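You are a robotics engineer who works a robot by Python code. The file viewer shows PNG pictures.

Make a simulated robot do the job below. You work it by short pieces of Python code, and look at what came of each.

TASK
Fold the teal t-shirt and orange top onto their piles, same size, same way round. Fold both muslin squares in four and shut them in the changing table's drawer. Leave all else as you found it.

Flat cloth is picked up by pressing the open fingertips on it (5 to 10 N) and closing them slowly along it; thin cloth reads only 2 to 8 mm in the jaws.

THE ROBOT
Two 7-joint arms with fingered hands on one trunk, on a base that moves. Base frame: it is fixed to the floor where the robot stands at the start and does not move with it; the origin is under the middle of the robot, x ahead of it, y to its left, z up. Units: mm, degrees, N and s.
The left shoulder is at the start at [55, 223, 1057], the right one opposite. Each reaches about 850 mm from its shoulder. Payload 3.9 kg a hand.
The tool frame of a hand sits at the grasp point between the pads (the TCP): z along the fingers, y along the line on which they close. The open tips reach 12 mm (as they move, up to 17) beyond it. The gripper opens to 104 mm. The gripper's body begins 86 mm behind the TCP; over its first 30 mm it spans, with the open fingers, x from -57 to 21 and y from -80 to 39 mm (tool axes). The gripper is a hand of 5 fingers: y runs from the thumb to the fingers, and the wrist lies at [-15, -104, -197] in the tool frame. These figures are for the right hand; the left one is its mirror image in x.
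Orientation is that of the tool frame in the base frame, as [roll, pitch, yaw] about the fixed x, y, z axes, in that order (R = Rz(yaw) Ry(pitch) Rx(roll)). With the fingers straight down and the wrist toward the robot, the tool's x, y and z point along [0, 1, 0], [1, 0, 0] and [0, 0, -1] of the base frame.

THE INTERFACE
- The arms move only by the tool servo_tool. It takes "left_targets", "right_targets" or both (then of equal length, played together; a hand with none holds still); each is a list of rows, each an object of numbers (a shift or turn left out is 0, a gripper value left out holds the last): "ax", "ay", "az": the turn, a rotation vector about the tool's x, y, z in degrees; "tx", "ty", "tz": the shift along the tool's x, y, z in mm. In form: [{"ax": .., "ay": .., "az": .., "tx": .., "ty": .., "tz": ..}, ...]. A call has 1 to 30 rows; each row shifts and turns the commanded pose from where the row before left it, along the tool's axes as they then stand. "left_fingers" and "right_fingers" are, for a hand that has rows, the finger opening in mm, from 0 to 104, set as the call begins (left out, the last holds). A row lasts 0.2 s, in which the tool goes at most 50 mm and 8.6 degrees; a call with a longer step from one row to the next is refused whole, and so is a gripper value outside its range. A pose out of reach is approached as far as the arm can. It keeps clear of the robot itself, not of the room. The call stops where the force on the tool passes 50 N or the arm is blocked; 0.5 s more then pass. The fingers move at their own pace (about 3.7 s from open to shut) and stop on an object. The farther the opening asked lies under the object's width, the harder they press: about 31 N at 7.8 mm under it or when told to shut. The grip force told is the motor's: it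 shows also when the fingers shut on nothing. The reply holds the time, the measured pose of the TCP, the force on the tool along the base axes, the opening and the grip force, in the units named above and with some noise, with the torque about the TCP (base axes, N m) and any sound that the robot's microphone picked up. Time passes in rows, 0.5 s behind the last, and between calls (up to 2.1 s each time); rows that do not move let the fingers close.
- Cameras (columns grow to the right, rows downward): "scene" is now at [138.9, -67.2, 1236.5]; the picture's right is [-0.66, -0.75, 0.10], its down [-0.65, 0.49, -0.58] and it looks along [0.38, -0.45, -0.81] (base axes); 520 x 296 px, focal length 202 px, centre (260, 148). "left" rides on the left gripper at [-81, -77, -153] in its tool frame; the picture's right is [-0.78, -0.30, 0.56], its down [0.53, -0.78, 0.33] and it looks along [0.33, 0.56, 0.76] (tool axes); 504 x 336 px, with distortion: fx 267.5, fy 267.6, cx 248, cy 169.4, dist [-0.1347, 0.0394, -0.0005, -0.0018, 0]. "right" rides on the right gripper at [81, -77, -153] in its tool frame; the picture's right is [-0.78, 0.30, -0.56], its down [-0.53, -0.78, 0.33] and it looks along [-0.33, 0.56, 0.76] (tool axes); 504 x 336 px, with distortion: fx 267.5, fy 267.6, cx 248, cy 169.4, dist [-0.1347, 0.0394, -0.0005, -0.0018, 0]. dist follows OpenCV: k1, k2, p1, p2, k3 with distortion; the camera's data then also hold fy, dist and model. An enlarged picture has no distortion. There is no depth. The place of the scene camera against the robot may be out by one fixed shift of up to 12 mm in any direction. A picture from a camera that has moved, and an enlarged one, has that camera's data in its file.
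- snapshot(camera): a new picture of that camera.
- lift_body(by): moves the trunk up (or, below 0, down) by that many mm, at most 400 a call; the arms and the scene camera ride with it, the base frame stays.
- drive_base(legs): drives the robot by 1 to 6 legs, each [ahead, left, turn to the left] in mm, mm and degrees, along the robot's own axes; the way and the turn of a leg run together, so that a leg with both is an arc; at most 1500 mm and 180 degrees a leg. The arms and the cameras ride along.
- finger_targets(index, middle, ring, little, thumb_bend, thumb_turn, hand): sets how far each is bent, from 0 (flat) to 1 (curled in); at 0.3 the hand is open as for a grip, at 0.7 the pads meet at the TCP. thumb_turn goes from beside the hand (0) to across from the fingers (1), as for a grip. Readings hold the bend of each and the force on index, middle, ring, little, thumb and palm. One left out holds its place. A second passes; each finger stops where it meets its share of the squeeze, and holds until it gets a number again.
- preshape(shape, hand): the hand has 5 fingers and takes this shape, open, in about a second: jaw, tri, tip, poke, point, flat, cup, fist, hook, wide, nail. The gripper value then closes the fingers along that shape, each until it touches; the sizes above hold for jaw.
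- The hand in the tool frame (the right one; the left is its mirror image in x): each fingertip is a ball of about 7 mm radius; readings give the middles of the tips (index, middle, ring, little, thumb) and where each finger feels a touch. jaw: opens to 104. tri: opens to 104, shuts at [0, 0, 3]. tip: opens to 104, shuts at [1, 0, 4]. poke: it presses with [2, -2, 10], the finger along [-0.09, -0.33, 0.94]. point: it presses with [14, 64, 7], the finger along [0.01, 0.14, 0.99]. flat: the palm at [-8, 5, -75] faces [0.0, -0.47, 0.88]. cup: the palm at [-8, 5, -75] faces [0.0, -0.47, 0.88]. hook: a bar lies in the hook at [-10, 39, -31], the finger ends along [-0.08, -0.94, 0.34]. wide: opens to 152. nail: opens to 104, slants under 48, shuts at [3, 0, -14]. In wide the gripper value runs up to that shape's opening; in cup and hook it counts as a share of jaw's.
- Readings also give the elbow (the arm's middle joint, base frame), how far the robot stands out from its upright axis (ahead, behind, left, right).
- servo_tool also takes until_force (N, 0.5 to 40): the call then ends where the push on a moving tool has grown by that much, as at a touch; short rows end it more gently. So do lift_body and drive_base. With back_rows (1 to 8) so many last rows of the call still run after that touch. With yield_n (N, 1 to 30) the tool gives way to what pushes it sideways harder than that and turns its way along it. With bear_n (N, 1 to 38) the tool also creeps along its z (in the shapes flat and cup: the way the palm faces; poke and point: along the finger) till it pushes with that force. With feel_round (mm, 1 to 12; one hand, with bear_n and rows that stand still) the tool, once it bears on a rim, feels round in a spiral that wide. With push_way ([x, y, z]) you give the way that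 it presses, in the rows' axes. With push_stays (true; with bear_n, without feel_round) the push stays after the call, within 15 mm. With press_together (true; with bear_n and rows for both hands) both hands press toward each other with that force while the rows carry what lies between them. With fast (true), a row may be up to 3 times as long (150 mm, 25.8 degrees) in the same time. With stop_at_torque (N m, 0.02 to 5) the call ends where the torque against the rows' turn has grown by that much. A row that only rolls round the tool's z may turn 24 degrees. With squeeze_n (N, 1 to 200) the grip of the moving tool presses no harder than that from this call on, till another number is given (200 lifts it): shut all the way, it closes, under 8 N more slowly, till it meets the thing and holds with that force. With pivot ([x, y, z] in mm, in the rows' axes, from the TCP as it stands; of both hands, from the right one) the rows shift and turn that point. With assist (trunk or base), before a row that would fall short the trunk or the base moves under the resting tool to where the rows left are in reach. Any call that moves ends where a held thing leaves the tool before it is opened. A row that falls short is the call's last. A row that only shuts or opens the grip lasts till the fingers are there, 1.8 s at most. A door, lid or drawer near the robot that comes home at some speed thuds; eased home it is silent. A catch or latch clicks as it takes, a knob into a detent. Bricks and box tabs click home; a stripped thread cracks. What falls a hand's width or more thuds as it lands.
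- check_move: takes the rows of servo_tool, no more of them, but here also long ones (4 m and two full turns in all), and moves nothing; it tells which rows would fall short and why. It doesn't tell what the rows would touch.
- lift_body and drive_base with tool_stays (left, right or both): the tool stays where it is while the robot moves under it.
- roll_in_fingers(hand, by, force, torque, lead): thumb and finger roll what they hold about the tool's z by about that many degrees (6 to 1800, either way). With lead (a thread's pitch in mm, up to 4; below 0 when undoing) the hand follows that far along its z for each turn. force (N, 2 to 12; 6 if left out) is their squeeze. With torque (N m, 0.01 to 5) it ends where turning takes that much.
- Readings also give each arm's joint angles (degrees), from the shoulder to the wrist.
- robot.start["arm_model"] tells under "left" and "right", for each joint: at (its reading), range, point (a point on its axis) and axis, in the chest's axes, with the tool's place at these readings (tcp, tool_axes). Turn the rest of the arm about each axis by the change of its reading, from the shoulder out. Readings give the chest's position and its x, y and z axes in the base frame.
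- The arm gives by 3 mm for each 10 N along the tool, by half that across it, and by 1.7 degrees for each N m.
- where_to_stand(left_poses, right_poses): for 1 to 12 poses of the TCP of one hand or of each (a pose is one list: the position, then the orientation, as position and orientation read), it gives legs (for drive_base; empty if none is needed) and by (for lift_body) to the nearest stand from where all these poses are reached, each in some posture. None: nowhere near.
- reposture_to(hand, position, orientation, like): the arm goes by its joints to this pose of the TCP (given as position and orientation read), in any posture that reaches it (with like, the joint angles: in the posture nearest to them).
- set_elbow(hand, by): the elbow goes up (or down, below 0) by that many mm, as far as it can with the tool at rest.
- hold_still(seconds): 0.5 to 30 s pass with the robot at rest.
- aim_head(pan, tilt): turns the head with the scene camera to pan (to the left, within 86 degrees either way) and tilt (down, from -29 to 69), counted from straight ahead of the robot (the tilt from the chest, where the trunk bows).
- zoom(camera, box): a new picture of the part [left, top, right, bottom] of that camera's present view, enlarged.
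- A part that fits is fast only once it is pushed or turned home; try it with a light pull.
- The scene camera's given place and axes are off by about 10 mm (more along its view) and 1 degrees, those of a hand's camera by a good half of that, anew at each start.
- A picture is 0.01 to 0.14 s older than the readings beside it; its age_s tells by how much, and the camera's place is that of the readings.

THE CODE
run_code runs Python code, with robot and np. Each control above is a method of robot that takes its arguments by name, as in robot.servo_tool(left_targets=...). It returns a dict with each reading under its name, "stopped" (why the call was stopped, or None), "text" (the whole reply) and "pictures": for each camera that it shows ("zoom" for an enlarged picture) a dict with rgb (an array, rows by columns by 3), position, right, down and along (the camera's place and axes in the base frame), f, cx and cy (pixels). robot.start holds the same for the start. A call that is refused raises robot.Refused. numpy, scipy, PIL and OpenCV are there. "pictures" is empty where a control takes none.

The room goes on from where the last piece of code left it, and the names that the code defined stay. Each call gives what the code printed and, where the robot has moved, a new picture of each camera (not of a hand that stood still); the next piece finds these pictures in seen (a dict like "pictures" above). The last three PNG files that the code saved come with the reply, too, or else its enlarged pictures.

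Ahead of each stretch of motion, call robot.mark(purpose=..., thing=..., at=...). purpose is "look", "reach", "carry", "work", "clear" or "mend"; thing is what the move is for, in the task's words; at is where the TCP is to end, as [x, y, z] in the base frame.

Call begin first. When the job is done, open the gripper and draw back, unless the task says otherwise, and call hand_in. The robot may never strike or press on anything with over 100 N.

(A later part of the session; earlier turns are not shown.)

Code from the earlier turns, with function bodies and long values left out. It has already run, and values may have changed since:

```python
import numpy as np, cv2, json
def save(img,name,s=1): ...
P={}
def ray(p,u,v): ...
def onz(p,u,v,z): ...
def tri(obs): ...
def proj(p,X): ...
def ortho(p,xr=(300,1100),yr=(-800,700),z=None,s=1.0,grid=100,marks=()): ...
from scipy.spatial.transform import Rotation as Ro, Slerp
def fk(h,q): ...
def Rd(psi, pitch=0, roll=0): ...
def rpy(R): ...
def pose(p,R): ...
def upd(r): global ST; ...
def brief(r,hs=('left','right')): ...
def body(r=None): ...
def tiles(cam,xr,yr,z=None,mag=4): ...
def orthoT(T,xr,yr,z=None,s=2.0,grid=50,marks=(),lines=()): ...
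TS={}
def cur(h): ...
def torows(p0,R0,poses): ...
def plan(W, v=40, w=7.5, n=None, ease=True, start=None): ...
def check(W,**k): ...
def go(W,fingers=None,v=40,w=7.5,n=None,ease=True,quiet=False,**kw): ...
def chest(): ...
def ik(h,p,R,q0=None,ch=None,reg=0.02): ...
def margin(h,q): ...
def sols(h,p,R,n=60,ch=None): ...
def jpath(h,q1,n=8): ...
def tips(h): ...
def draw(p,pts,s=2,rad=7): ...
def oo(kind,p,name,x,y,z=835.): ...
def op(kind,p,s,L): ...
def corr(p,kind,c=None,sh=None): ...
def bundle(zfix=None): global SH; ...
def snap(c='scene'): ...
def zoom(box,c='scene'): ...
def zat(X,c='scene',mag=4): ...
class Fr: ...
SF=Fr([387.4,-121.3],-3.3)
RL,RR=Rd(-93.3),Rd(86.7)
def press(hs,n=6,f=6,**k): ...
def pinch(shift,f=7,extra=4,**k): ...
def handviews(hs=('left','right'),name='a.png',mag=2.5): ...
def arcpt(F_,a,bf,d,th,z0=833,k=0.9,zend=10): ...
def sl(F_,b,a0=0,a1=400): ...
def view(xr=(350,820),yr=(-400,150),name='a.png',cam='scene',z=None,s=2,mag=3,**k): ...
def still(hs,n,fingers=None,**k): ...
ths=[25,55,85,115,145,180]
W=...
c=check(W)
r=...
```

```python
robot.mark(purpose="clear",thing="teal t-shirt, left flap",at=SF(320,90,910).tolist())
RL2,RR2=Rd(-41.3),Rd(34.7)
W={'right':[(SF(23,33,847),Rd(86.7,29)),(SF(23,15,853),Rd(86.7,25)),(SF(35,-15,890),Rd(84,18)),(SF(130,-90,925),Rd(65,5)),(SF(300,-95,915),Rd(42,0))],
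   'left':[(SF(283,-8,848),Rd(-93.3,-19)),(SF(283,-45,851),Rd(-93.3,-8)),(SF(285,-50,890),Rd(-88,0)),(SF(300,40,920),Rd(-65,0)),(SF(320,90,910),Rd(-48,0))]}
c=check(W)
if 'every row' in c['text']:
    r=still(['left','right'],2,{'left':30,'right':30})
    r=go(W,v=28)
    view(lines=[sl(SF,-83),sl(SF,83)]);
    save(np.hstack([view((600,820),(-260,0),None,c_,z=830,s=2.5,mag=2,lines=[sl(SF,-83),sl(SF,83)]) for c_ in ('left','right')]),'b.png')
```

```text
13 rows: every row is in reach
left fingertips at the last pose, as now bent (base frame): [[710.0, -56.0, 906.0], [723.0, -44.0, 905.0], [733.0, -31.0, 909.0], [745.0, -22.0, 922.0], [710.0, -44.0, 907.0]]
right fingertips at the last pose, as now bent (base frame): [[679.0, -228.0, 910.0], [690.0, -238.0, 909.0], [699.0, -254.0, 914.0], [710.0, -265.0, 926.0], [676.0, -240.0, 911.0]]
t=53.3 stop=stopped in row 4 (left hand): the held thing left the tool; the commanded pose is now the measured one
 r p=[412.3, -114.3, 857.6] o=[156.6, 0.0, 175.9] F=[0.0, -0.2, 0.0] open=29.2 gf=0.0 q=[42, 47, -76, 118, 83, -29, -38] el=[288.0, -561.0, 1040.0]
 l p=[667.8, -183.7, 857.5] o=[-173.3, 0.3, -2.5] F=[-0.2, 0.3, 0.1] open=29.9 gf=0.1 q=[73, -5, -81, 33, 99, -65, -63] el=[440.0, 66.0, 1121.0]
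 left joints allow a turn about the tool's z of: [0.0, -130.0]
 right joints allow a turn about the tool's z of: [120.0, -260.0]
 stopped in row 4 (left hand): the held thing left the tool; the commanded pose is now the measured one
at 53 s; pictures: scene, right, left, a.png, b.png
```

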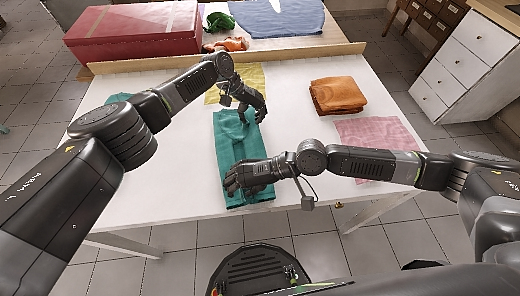

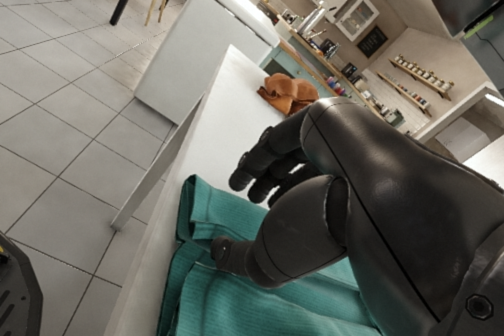

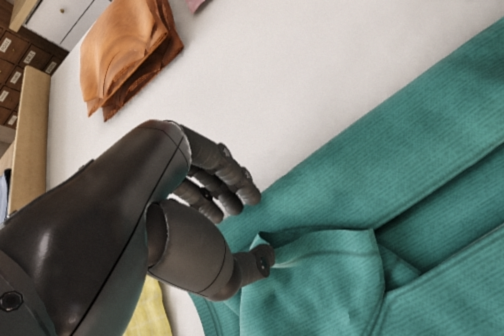

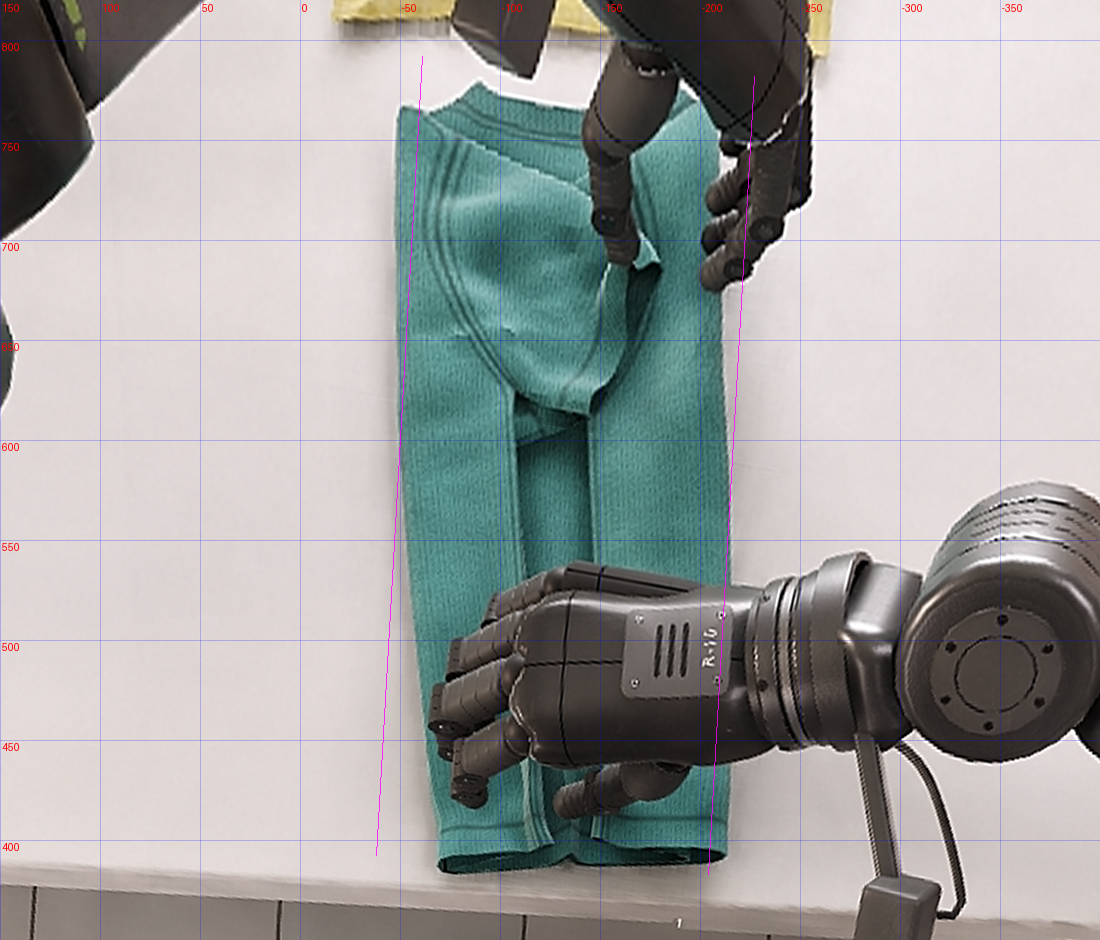

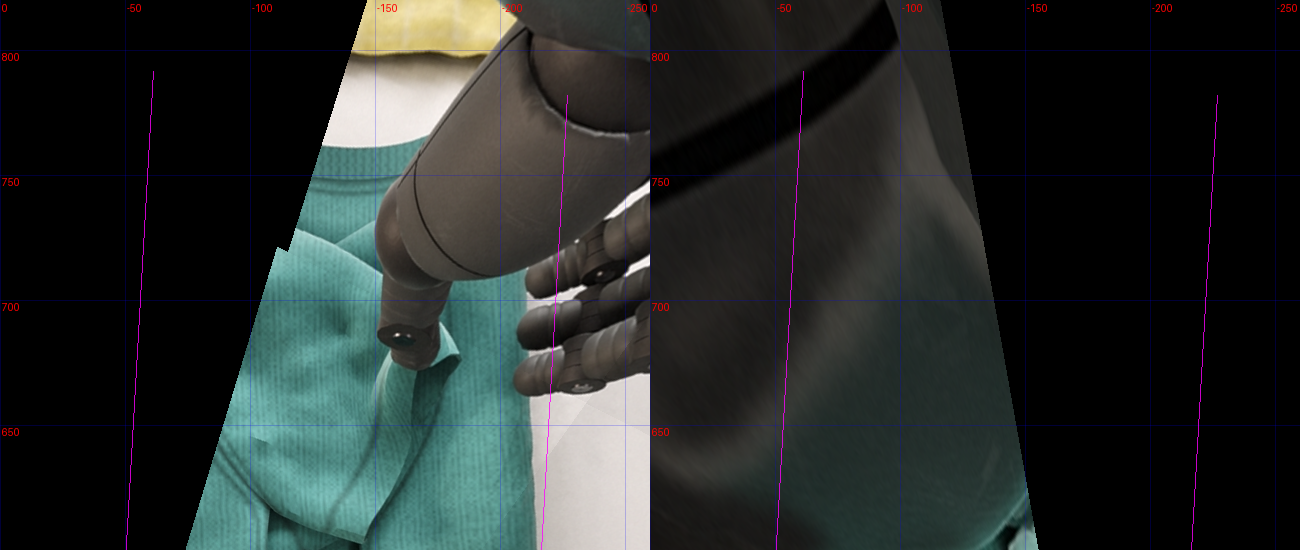

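```python
robot.mark(purpose="reach",thing="teal t-shirt, shoulders",at=[720,-50,905])
RL2,RR2=Rd(-38),Rd(38)
W={'right':[([422,-130,895],Rd(84,18)),([520,-215,925],Rd(65,5)),([690,-215,905],Rd(44,0))],
   'left':[([670,-182,895],Rd(-88,0)),([690,-90,920],Rd(-65,0)),([715,-45,905],Rd(-44,0))]}
c=check(W)
if 'every row' in c['text']:
    r=go(W,v=32)
    view(xr=(350,820),yr=(-300,50),z=828);
    save(np.hstack([view((600,820),(-260,0),None,c_,z=830,s=2.5,mag=2) for c_ in ('left','right')]),'b.png')
```

```text
11 rows: every row is in reach
left fingertips at the last pose, as now bent (base frame): [[726.0, -65.0, 901.0], [738.0, -53.0, 902.0], [750.0, -40.0, 905.0], [762.0, -31.0, 917.0], [699.0, -30.0, 902.0]]
right fingertips at the last pose, as now bent (base frame): [[702.0, -196.0, 901.0], [714.0, -208.0, 901.0], [726.0, -219.0, 905.0], [738.0, -229.0, 917.0], [673.0, -232.0, 902.0]]
t=57.3 stop=None
 r p=[690.0, -215.5, 904.6] o=[179.9, 0.1, 133.9] F=[-0.1, -0.1, 0.1] open=27.9 gf=0.1 q=[65, 32, -69, 80, 68, -55, 0] el=[391.0, -494.0, 1099.0]
 l p=[714.5, -45.0, 905.2] o=[180.0, 0.2, 45.9] F=[-0.4, -0.2, -0.1] open=30.7 gf=0.0 q=[76, 26, -86, 71, 77, -47, 2] el=[422.0, 238.0, 1141.0]
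 left joints allow a turn about the tool's z of: [50.0, -130.0]
 right joints allow a turn about the tool's z of: [150.0, -70.0]
at 57 s; pictures: scene, right, left, a.png, b.png
```

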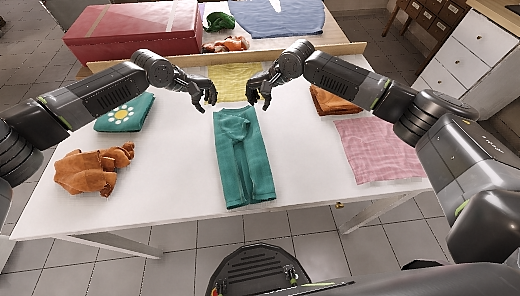

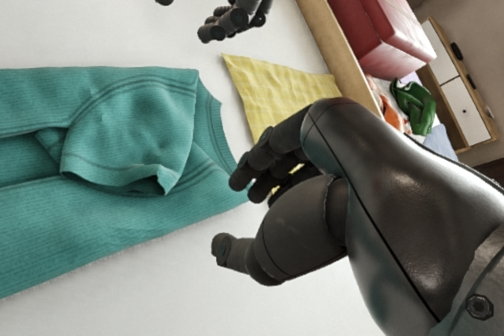

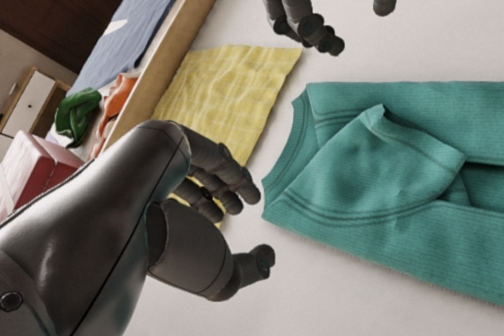

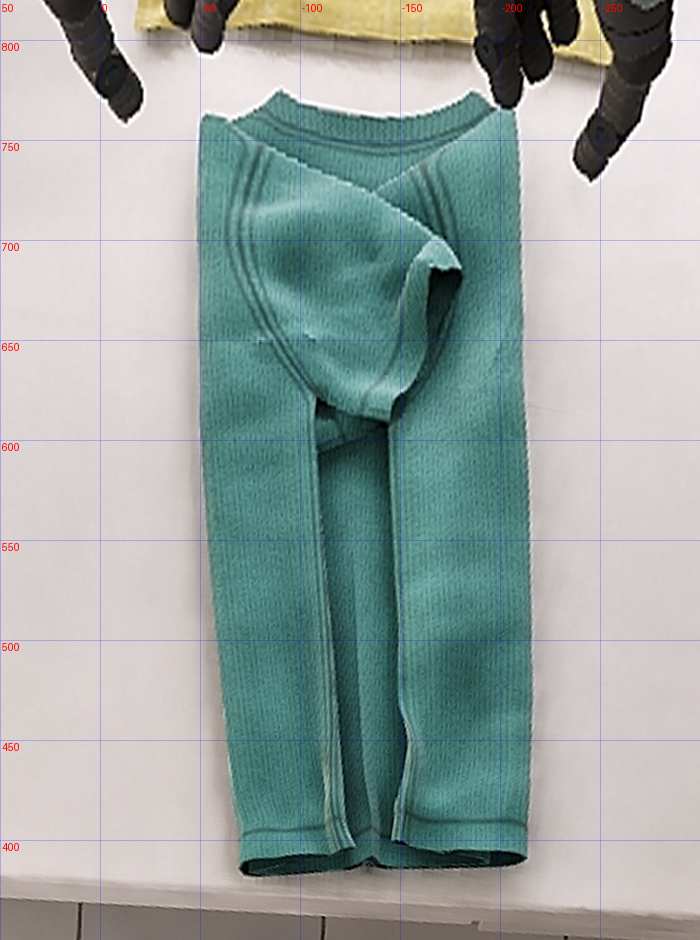

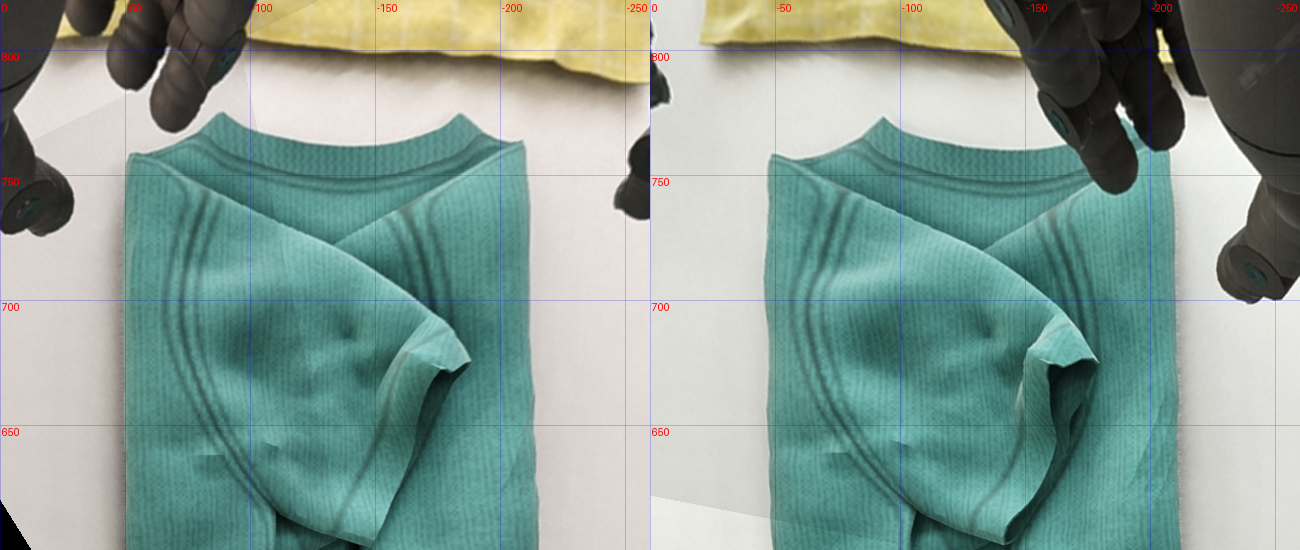

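```python
TS['or0']=tiles('scene',(430,720),(180,460),mag=6);P['orz0']=zat([560,320,850],mag=5);save(P['orz0']['rgb'],'c.png',2)
robot.mark(purpose="reach",thing="teal t-shirt, shoulders",at=[741,-73,834])
RL2,RR2=Rd(-36),Rd(36)
W={'left':[([741,-72,865],RL2),([741,-72,842],RL2)],'right':[([743,-188,865],RR2),([743,-188,842],RR2)]}
c=check(W)
if 'every row' in c['text']:
    r=go(W,v=28)
    r=press(['left','right'],n=4)
    handviews(name='a.png')
    robot.mark(purpose="work",thing="teal t-shirt, fold in half",at=[420,-72,850])
    r=pinch({'left':-14,'right':-14},extra=3)
    handviews(name='b.png')
```

```text
3 rows: every row is in reach
left fingertips at the last pose, as now bent (base frame): [[756.0, -90.0, 838.0], [766.0, -76.0, 839.0], [776.0, -63.0, 842.0], [787.0, -52.0, 854.0], [723.0, -58.0, 839.0]]
right fingertips at the last pose, as now bent (base frame): [[757.0, -170.0, 838.0], [767.0, -184.0, 838.0], [778.0, -196.0, 842.0], [789.0, -208.0, 854.0], [725.0, -201.0, 839.0]]
t=58.8 stop=None
 l p=[741.6, -71.7, 841.9] o=[179.9, -0.2, 53.9] F=[-0.2, -0.1, 0.0] open=30.8 gf=0.1 q=[71, 16, -87, 57, 69, -41, 9] el=[431.0, 184.0, 1110.0]
 r p=[743.6, -187.7, 841.9] o=[-179.9, -0.1, 126.2] F=[-0.1, -0.3, 0.1] open=27.9 gf=0.0 q=[63, 19, -70, 58, 63, -48, 0] el=[413.0, -424.0, 1077.0]
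 left joints allow a turn about the tool's z of: [40.0, -90.0]
 right joints allow a turn about the tool's z of: [100.0, -40.0]
t=60.1 stop=None
 l p=[741.9, -71.8, 836.3] o=[179.9, -0.2, 53.9] F=[-0.1, 0.6, 5.7] open=28.8 gf=0.1 q=[70, 16, -87, 56, 70, -40, 8] el=[431.0, 181.0, 1106.0]
 r p=[743.1, -187.7, 834.5] o=[-179.8, 0.0, 126.2] F=[-0.2, -0.7, 4.3] open=31.0 gf=0.0 q=[63, 18, -70, 57, 63, -47, -1] el=[412.0, -420.0, 1074.0]
 left_mean force: [-0.19, 0.09, 2.31]
 right_mean force: [0.06, -0.3, 1.78]
 left joints allow a turn about the tool's z of: [30.0, -90.0]
 right joints allow a turn about the tool's z of: [100.0, -30.0]
   left [0.0, 0.0, 0.0, 0.0, 0.0, 0.1] [[-5.7, 22.1, 3.9], [11.4, 22.5, 4.9], [28.7, 22.9, -0.1], [43.2, 24.9, -11.9], [1.0, -23.2, 2.6]]
   right [0.1, 0.0, 0.0, 0.1, 0.1, 0.0] [[7.0, 21.7, 3.0], [-10.6, 22.6, 4.3], [-27.6, 22.9, -0.2], [-43.2, 24.7, -12.2], [0.7, -22.5, 2.1]]
t=62.4 stop=None
 l p=[730.3, -64.7, 834.6] o=[179.7, -0.2, 53.8] F=[-1.6, -2.0, 6.0] open=0.0 gf=31.1 q=[70, 18, -87, 61, 67, -40, 11] el=[426.0, 197.0, 1105.0]
 r p=[732.3, -194.8, 834.2] o=[180.0, -0.1, 126.2] F=[-1.0, 1.2, 5.4] open=0.0 gf=30.8 q=[62, 21, -70, 62, 62, -48, 1] el=[406.0, -435.0, 1071.0]
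 left_mean force: [-0.46, -1.23, 5.9]
 right_mean force: [-0.8, 0.55, 5.99]
 left joints allow a turn about the tool's z of: [40.0, -100.0]
 right joints allow a turn about the tool's z of: [100.0, -40.0]
   left [0.0, 0.0, 0.1, 0.0, 0.0, 0.0] [[-7.0, 5.3, 5.8], [12.1, 1.9, 4.8], [27.7, 0.6, 0.4], [42.8, 2.3, -11.6], [2.2, -0.9, 1.3]]
   right [0.0, 0.0, 0.1, 0.1, 0.1, 0.0] [[7.2, 3.7, 5.1], [-14.3, 4.0, 3.9], [-27.4, -0.9, 0.9], [-43.1, 2.4, -13.0], [-1.7, -6.0, 2.8]]
at 63 s; pictures: scene, right, left, c.png, a.png, b.png
```

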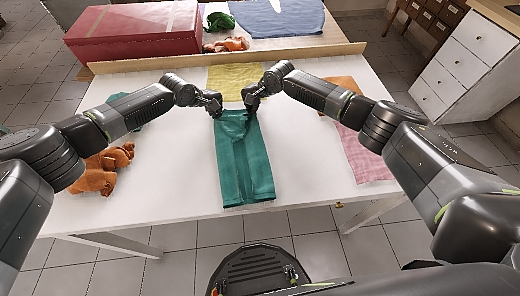

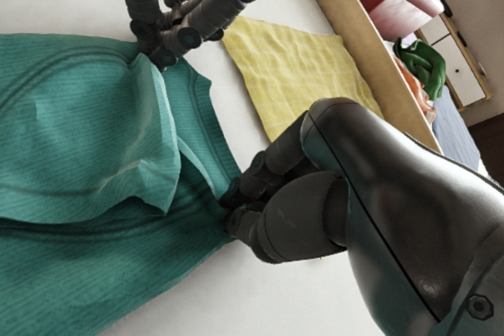

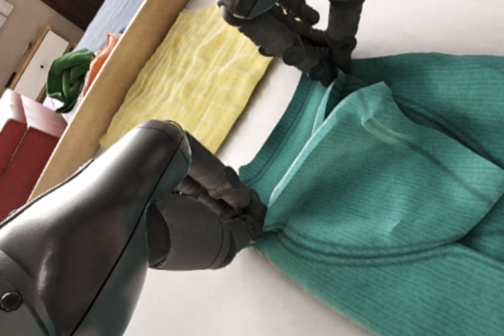

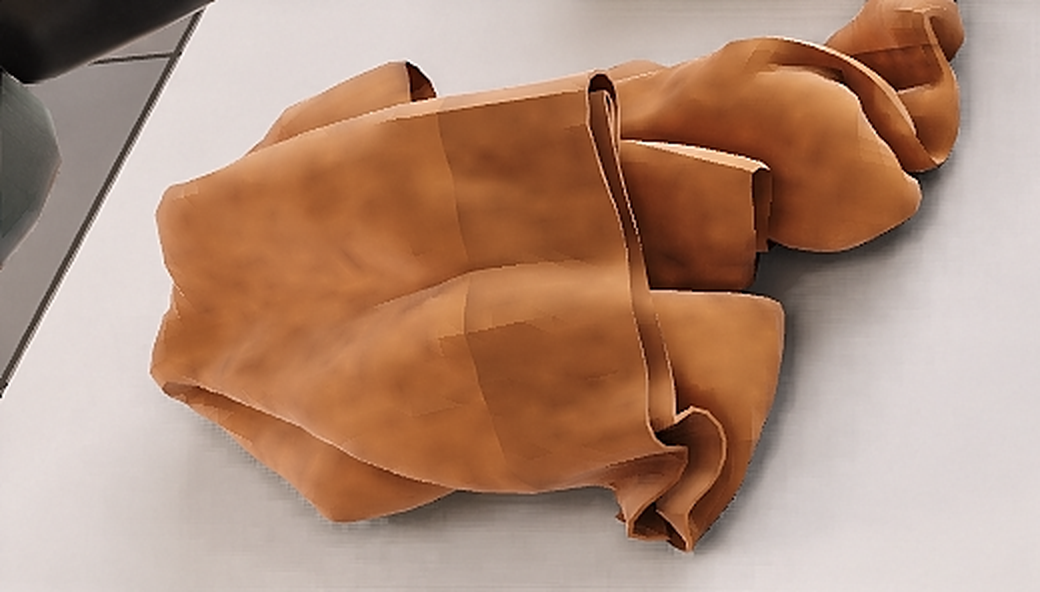

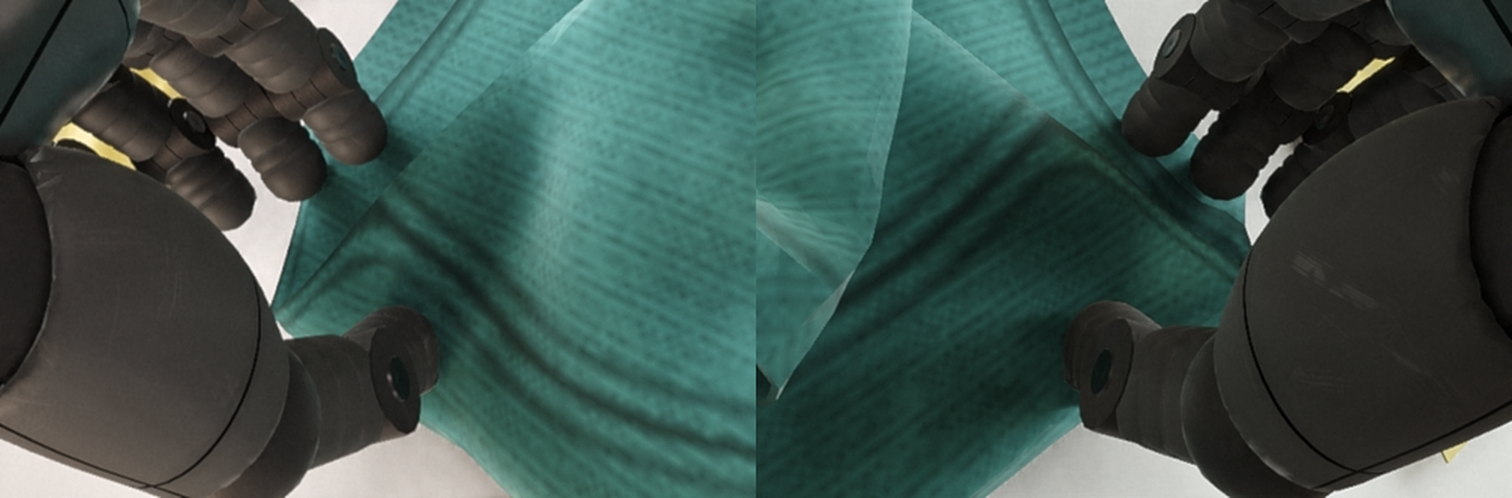

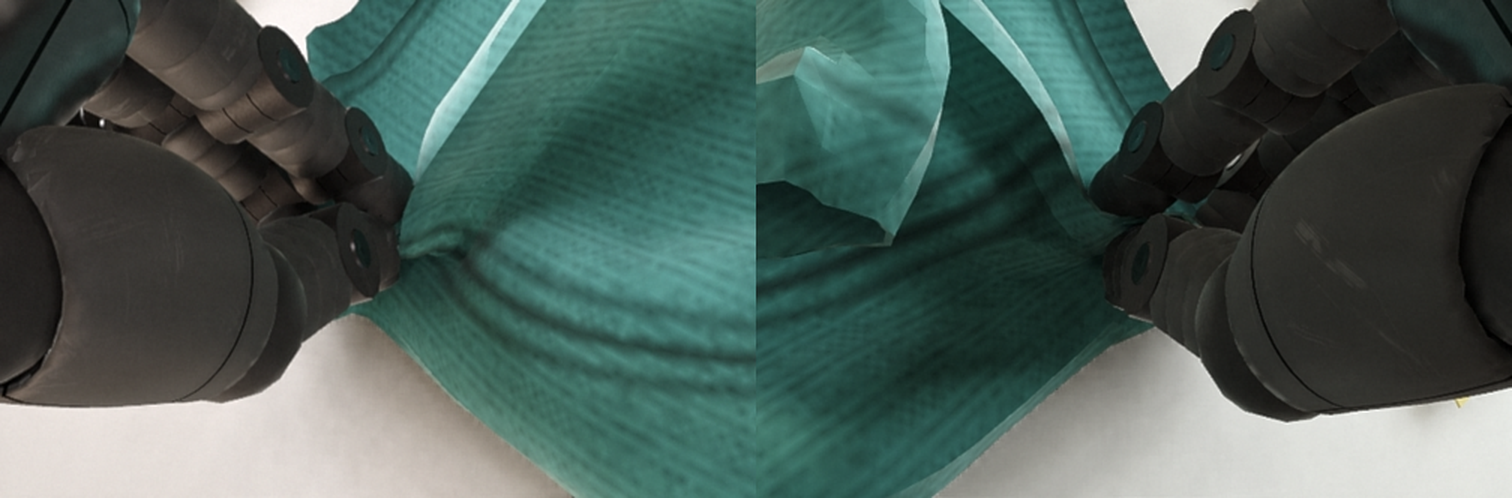

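```python
def Ry(a): return Ro.from_euler('y',a,degrees=True).as_matrix()
def Rx(a): return Ro.from_euler('x',a,degrees=True).as_matrix()
def Rz(a): return Ro.from_euler('z',a,degrees=True).as_matrix()
def foldarc(p0,p1,H,R0,R1,ths=(25,55,90,125,155,180)):
    p0=np.array(p0,float);p1=np.array(p1,float);sl_=Slerp([0,1],Ro.from_matrix([R0,R1]));out=[]
    for t in ths:
        s=(1-np.cos(np.radians(t)))/2;out.append((p0+(p1-p0)*s+[0,0,H*np.sin(np.radians(t))],sl_(t/180).as_matrix()))
    return out
for tilt,psi in [(20,42),(12,45),(0,45)]:
    W={'left':foldarc(cur('left')[0],[422,-74,856],100,cur('left')[1],Ry(-tilt)@Rd(-psi)),'right':foldarc(cur('right')[0],[422,-204,856],100,cur('right')[1],Ry(-tilt)@Rd(psi))}
    print(W['left'][-1][1][:,2]);c=check(W,v=30)
    if 'every row' in c['text']: break
```

```text
[ 3.42020143e-01  2.77555756e-17 -9.39692621e-01]
17 rows: every row is in reach
left fingertips at the last pose, as now bent (base frame): [[422.0, -83.0, 848.0], [434.0, -67.0, 852.0], [440.0, -54.0, 859.0], [446.0, -44.0, 875.0], [424.0, -73.0, 853.0]]
right fingertips at the last pose, as now bent (base frame): [[422.0, -197.0, 848.0], [435.0, -212.0, 854.0], [438.0, -225.0, 859.0], [446.0, -235.0, 875.0], [419.0, -209.0, 849.0]]
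at 64 s; pictures: scene
```

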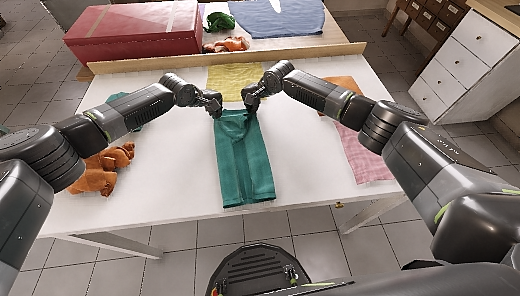

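```python
r=go(W,v=28)
view(xr=(330,680),yr=(-320,30),z=835,s=2.5);handviews(name='b.png',mag=1.3)
```

```text
t=68.7 stop=None
 l p=[422.3, -75.3, 853.7] o=[165.1, -13.3, 50.1] F=[-0.1, -1.0, 1.3] open=0.0 gf=30.5 q=[50, 39, -101, 135, -10, -73, 63] el=[329.0, 304.0, 1042.0]
 r p=[421.7, -204.6, 853.4] o=[165.2, 13.3, 130.0] F=[0.4, 0.1, 0.4] open=0.0 gf=31.2 q=[30, 52, -79, 138, -9, -61, 48] el=[236.0, -582.0, 1030.0]
 left joints allow a turn about the tool's z of: [80.0, -90.0]
 right joints allow a turn about the tool's z of: [110.0, -290.0]
at 69 s; pictures: scene, right, left, a.png, b.png
```

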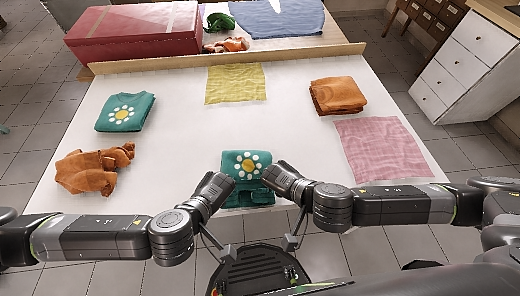

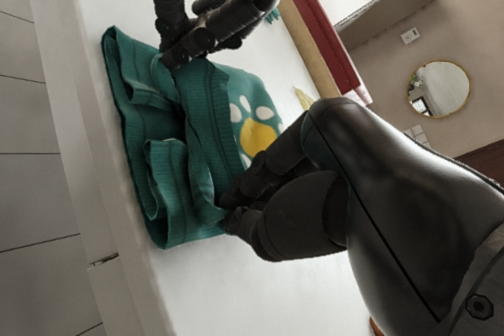

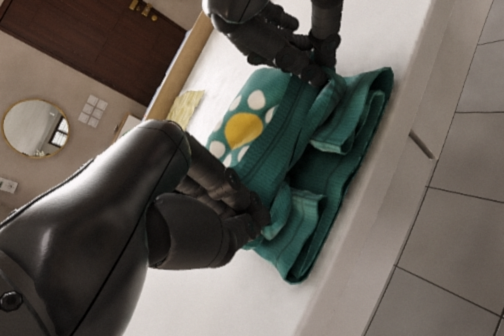

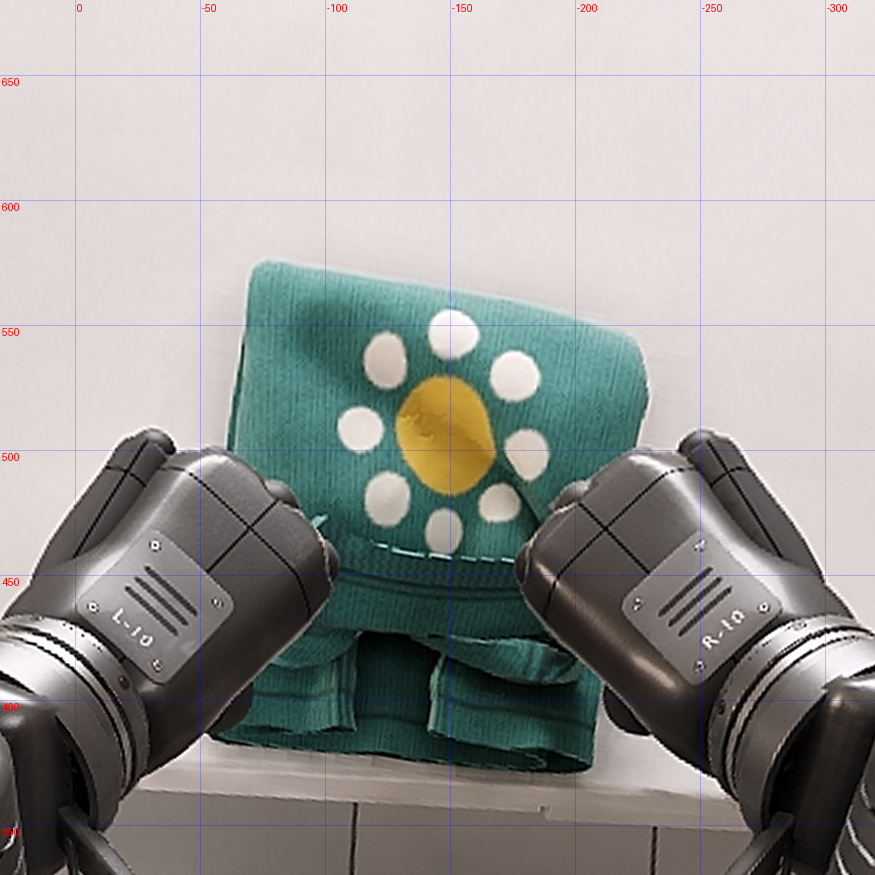

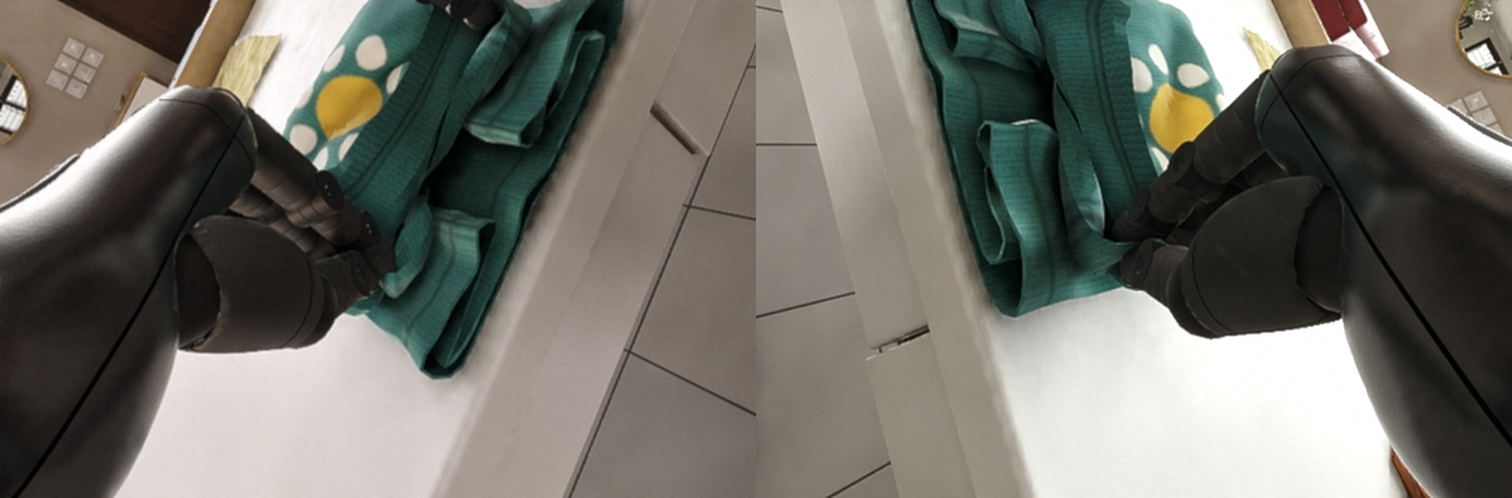

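```python
robot.mark(purpose="clear",thing="teal t-shirt, shoulders",at=[400,-40,915])
def hp(x,y,z,psi,tilt=0): return (np.array([x,y,z],float),Ry(-tilt)@Rd(psi))
W={'left':[hp(418,-75,857,-42,18),hp(385,-75,861,-45,6),hp(378,-66,885,-48,0),hp(400,-10,925,-60,0)],
   'right':[hp(418,-203,857,42,18),hp(383,-202,861,45,6),hp(376,-211,885,48,0),hp(400,-280,925,50,0)]}
c=check(W,v=22)
if 'every row' in c['text']:
    r=still(['left','right'],4,{'left':24,'right':24})
    r=go(W,v=22)
    view(xr=(330,680),yr=(-320,30),z=835,s=2.5);handviews(name='b.png',mag=1.0)
```

```text
9 rows: right hand would fall short: row 5, 6 (row 5: joint 4 at its end (1 is at the shoulder); short by 18.0 mm and 1.0 degrees; another posture of the arm reaches the last pose; with assist the robot looks for a place from which the rows are in reach)
left fingertips at the last pose, as now bent (base frame): [[396.0, -17.0, 919.0], [413.0, -6.0, 919.0], [424.0, 4.0, 923.0], [438.0, 10.0, 936.0], [402.0, -9.0, 922.0]]
right fingertips at the last pose, as now bent (base frame): [[397.0, -273.0, 920.0], [413.0, -286.0, 921.0], [421.0, -299.0, 925.0], [434.0, -306.0, 937.0], [397.0, -285.0, 922.0]]
at 69 s; pictures: scene
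```

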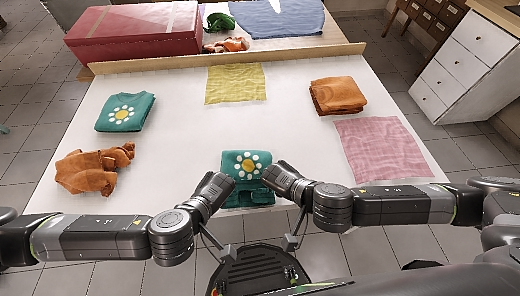

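```python
W={'left':[hp(418,-75,857,-44,18),hp(386,-76,861,-56,4),hp(380,-68,880,-62,0),hp(430,10,915,-70,0)],
   'right':[hp(418,-203,857,44,18),hp(384,-201,861,58,4),hp(380,-209,880,68,0),hp(450,-310,915,65,0)]}
c=check(W,v=22)
if 'every row' in c['text']:
    r=still(['left','right'],4,{'left':24,'right':24})
    r=go(W,v=22)
    view(xr=(330,680),yr=(-320,30),z=835,s=2.5);handviews(name='b.png',mag=1.0)
```

```text
13 rows: every row is in reach
left fingertips at the last pose, as now bent (base frame): [[425.0, 4.0, 909.0], [443.0, 12.0, 909.0], [456.0, 20.0, 913.0], [471.0, 23.0, 926.0], [432.0, 11.0, 912.0]]
right fingertips at the last pose, as now bent (base frame): [[445.0, -304.0, 910.0], [464.0, -312.0, 911.0], [475.0, -323.0, 915.0], [490.0, -326.0, 927.0], [449.0, -315.0, 912.0]]
t=74.3 stop=None
 l p=[429.7, 10.2, 914.0] o=[179.7, 0.0, 19.9] F=[-0.1, -0.2, 0.1] open=23.7 gf=0.0 q=[86, 60, -108, 131, 70, -38, 5] el=[306.0, 387.0, 1195.0]
 r p=[450.2, -309.8, 914.8] o=[179.6, -0.1, 155.2] F=[0.1, -0.5, 0.1] open=25.0 gf=0.0 q=[63, 73, -82, 127, 82, -44, -15] el=[231.0, -643.0, 1168.0]
 left joints allow a turn about the tool's z of: [200.0, -130.0]
 right joints allow a turn about the tool's z of: [140.0, -190.0]
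at 74 s; pictures: scene, right, left, a.png, b.png
```

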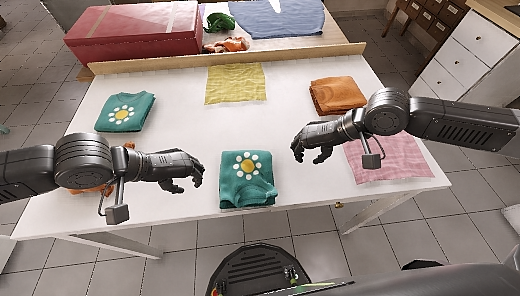

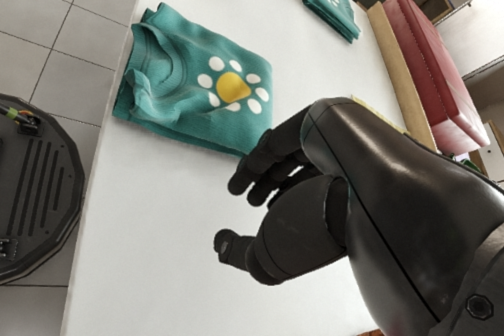

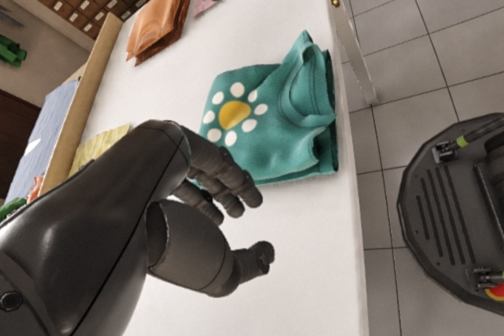

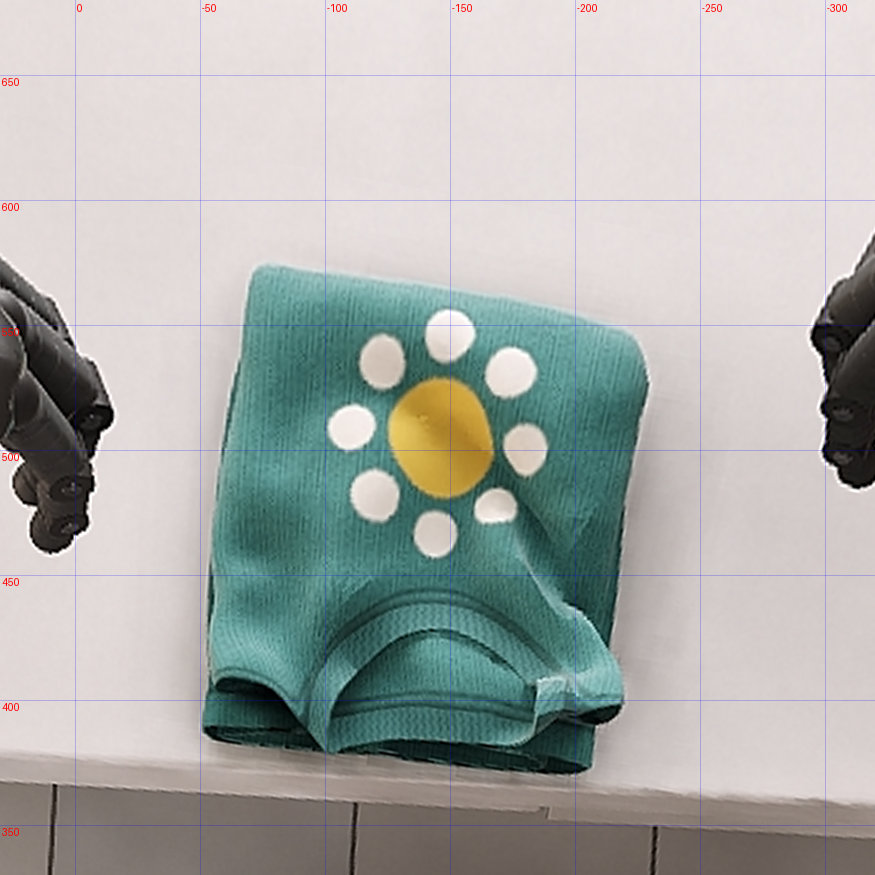

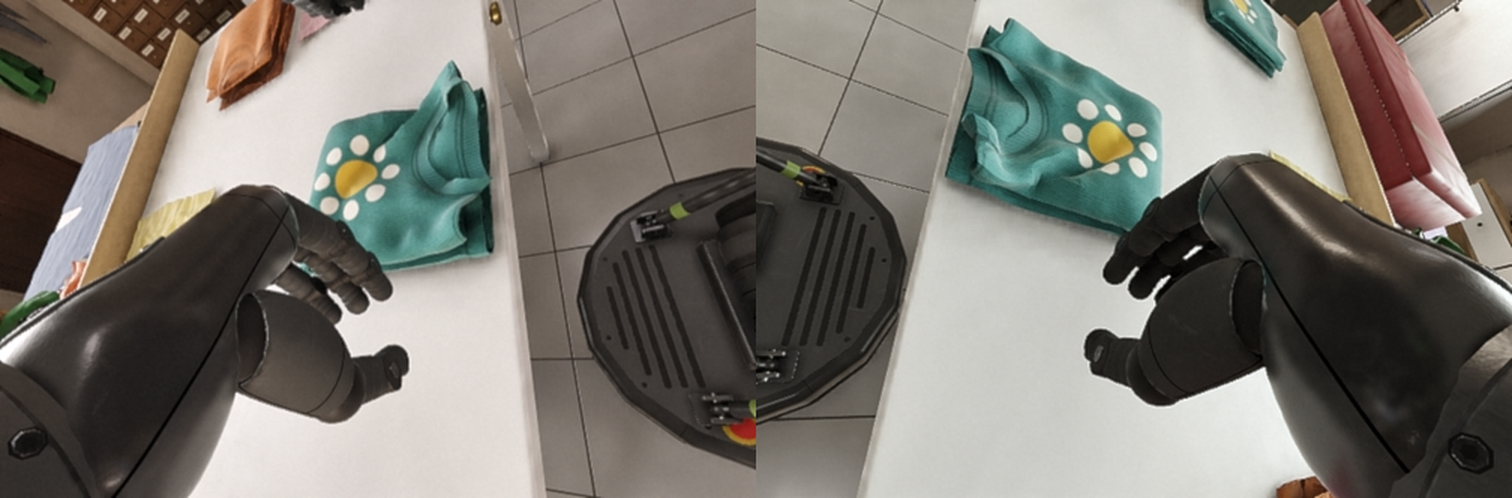

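```python
A=zat([470,-150,840],'right',2);B=zat([470,-150,840],'left',2);C=zat([470,-140,840],'scene',4.5)
save(A['rgb'],'a.png',2);save(B['rgb'],'b.png',2);save(C['rgb'],'c.png',2)
```

```text
at 74 s; pictures: a.png, b.png, c.png
```

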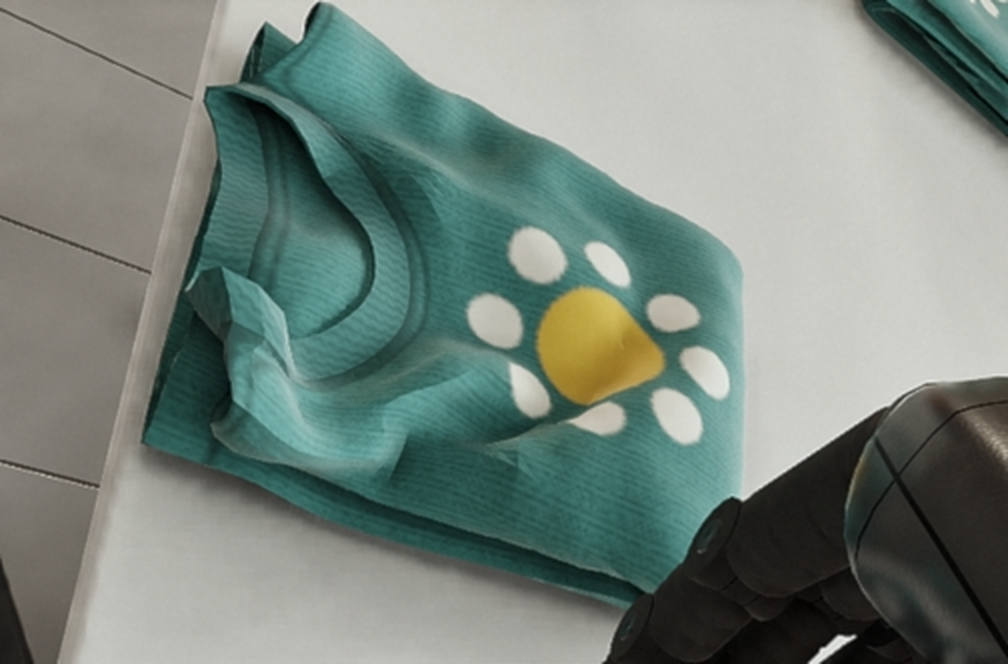

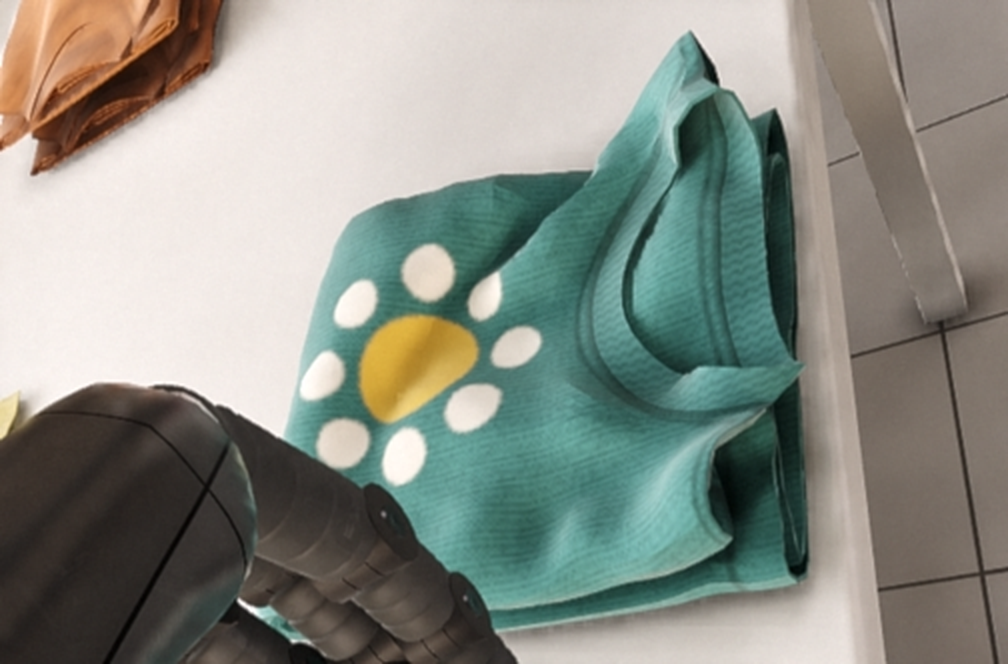

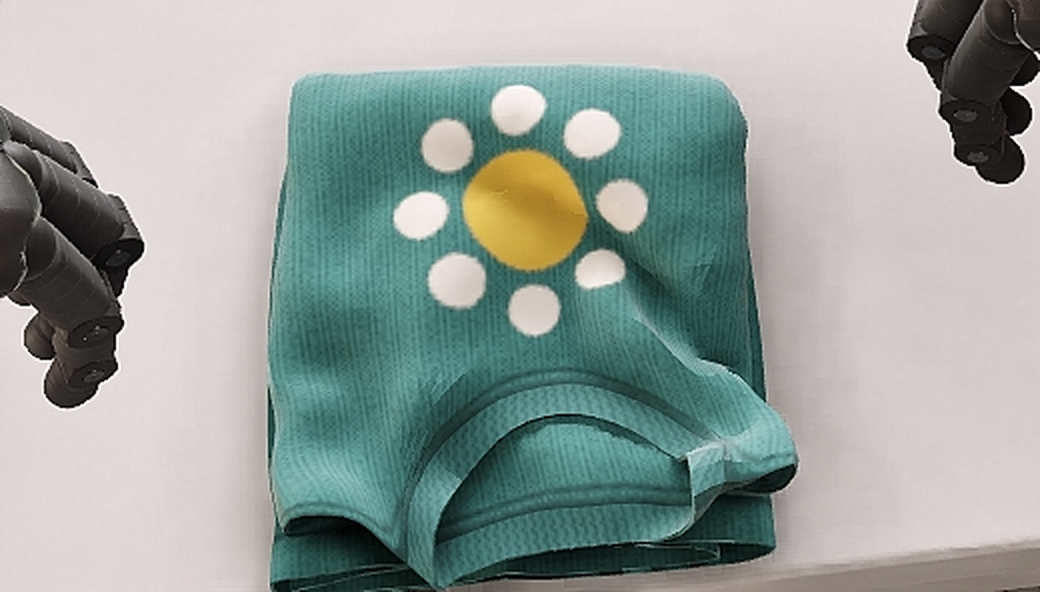

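```python
def checkseq(h,poses):
    r=robot.check_move(**{h+'_targets':torows(*cur(h),poses)});print(r['text'].split('\n')[0])
Wa={'left':[hp(465,-100,905,-130),hp(472,-138,875,-150),hp(472,-138,850,-150)]}
tw=[hp(500,-125,836,-115),hp(530,-95,836,-70),hp(545,-60,836,-20),hp(545,-30,836,30)]
checkseq('left',Wa['left']+tw)
q=None
for p,R in Wa['left']+tw: q,e,el=ik('left',p,R,q);print(q.round(),round(e,1),el.round())
print(robot.where_to_stand(left_poses=[pose([905,330,880],Rd(-43)),pose([740,345,1040],Rd(-43))],right_poses=[pose([890,205,880],Rd(29)),pose([725,220,1040],Rd(29))])['text'])
print(robot.where_to_stand(left_poses=[pose([1030,-50,836],Rd(-36))],right_poses=[pose([1030,-250,836],Rd(36))])['text'])
```

```text
every row is in reach
[ 75.  27. -90.  95. 110. -69. -69.] 0.0 [ 418.  244. 1135.]
[ 73.  13. -91.  79. 111. -79. -89.] 0.0 [ 437.  169. 1119.]
[ 71.  13. -92.  77. 110. -78. -91.] 0.0 [ 433.  165. 1107.]
[ 68.  23. -91.  85. 103. -58. -63.] 0.0 [ 415.  222. 1099.]
[ 58.  33. -81. 100.  65. -49.  -5.] 0.0 [ 369.  276. 1065.]
[ 43.  31. -68. 111.  22. -73.  51.] 0.0 [ 329.  266. 1007.]
[  37.   18.  -62.  106.    3. -107.   87.] 0.0 [324. 200. 968.]
legs: [[150.0, 300.0, 0.0]]
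by: -200.0
legs: None
by: None
at 74 s; pictures: scene
```

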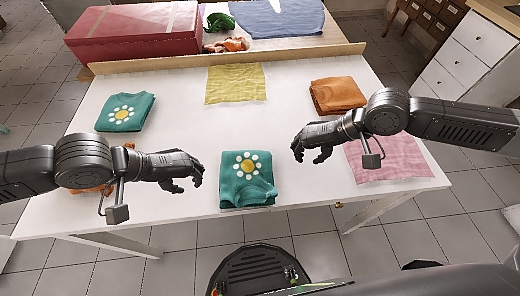

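```python
robot.mark(purpose="reach",thing="folded teal t-shirt",at=[472,-138,837])
r=go({'left':[hp(465,-100,905,-130),hp(472,-138,875,-150),hp(472,-138,848,-150)]},fingers={'left':100},n=15)
r=press(['left'],n=6,f=4)
robot.mark(purpose="work",thing="folded teal t-shirt, turn it half round",at=[545,-30,837])
z0=cur('left')[0][2]
r=go({'left':[hp(502,-124,z0,-112)]},w=5,bear_n=4)
view(xr=(330,680),yr=(-320,30),z=835,s=2.5);handviews(['left'],name='b.png',mag=1.0)
```

```text
t=78.0 stop=None
 l p=[471.8, -138.2, 847.3] o=[-180.0, 0.4, -60.3] F=[-0.5, -0.2, 0.7] open=96.0 gf=0.0 q=[77, 12, -101, 77, 118, -73, -94] el=[443.0, 161.0, 1135.0]
 left joints allow a turn about the tool's z of: [100.0, -60.0]
t=79.7 stop=None
 l p=[471.7, -138.1, 843.1] o=[-180.0, 0.4, -60.2] F=[-0.3, 0.1, 1.2] open=93.9 gf=0.0 q=[76, 12, -101, 77, 118, -72, -94] el=[443.0, 161.0, 1132.0]
 left_mean force: [-0.39, -0.12, 1.21]
 right_mean force: [0.15, -0.2, 0.24]
 left joints allow a turn about the tool's z of: [100.0, -60.0]
   left [0.0, 0.1, 0.0, 0.0, 0.0, 0.1] [[-6.1, 55.9, 3.4], [10.9, 56.6, 3.5], [28.9, 57.1, 0.9], [42.7, 55.7, -17.8], [-0.5, -56.4, 1.8]]
t=82.4 stop=None
 l p=[502.0, -124.9, 840.1] o=[179.6, -0.3, -21.8] F=[-1.8, -0.4, 3.8] open=89.3 gf=0.0 q=[75, 24, -101, 88, 110, -49, -62] el=[424.0, 227.0, 1131.0]
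 left joints allow a turn about the tool's z of: [130.0, -20.0]
at 83 s; pictures: scene, left, a.png, b.png
```

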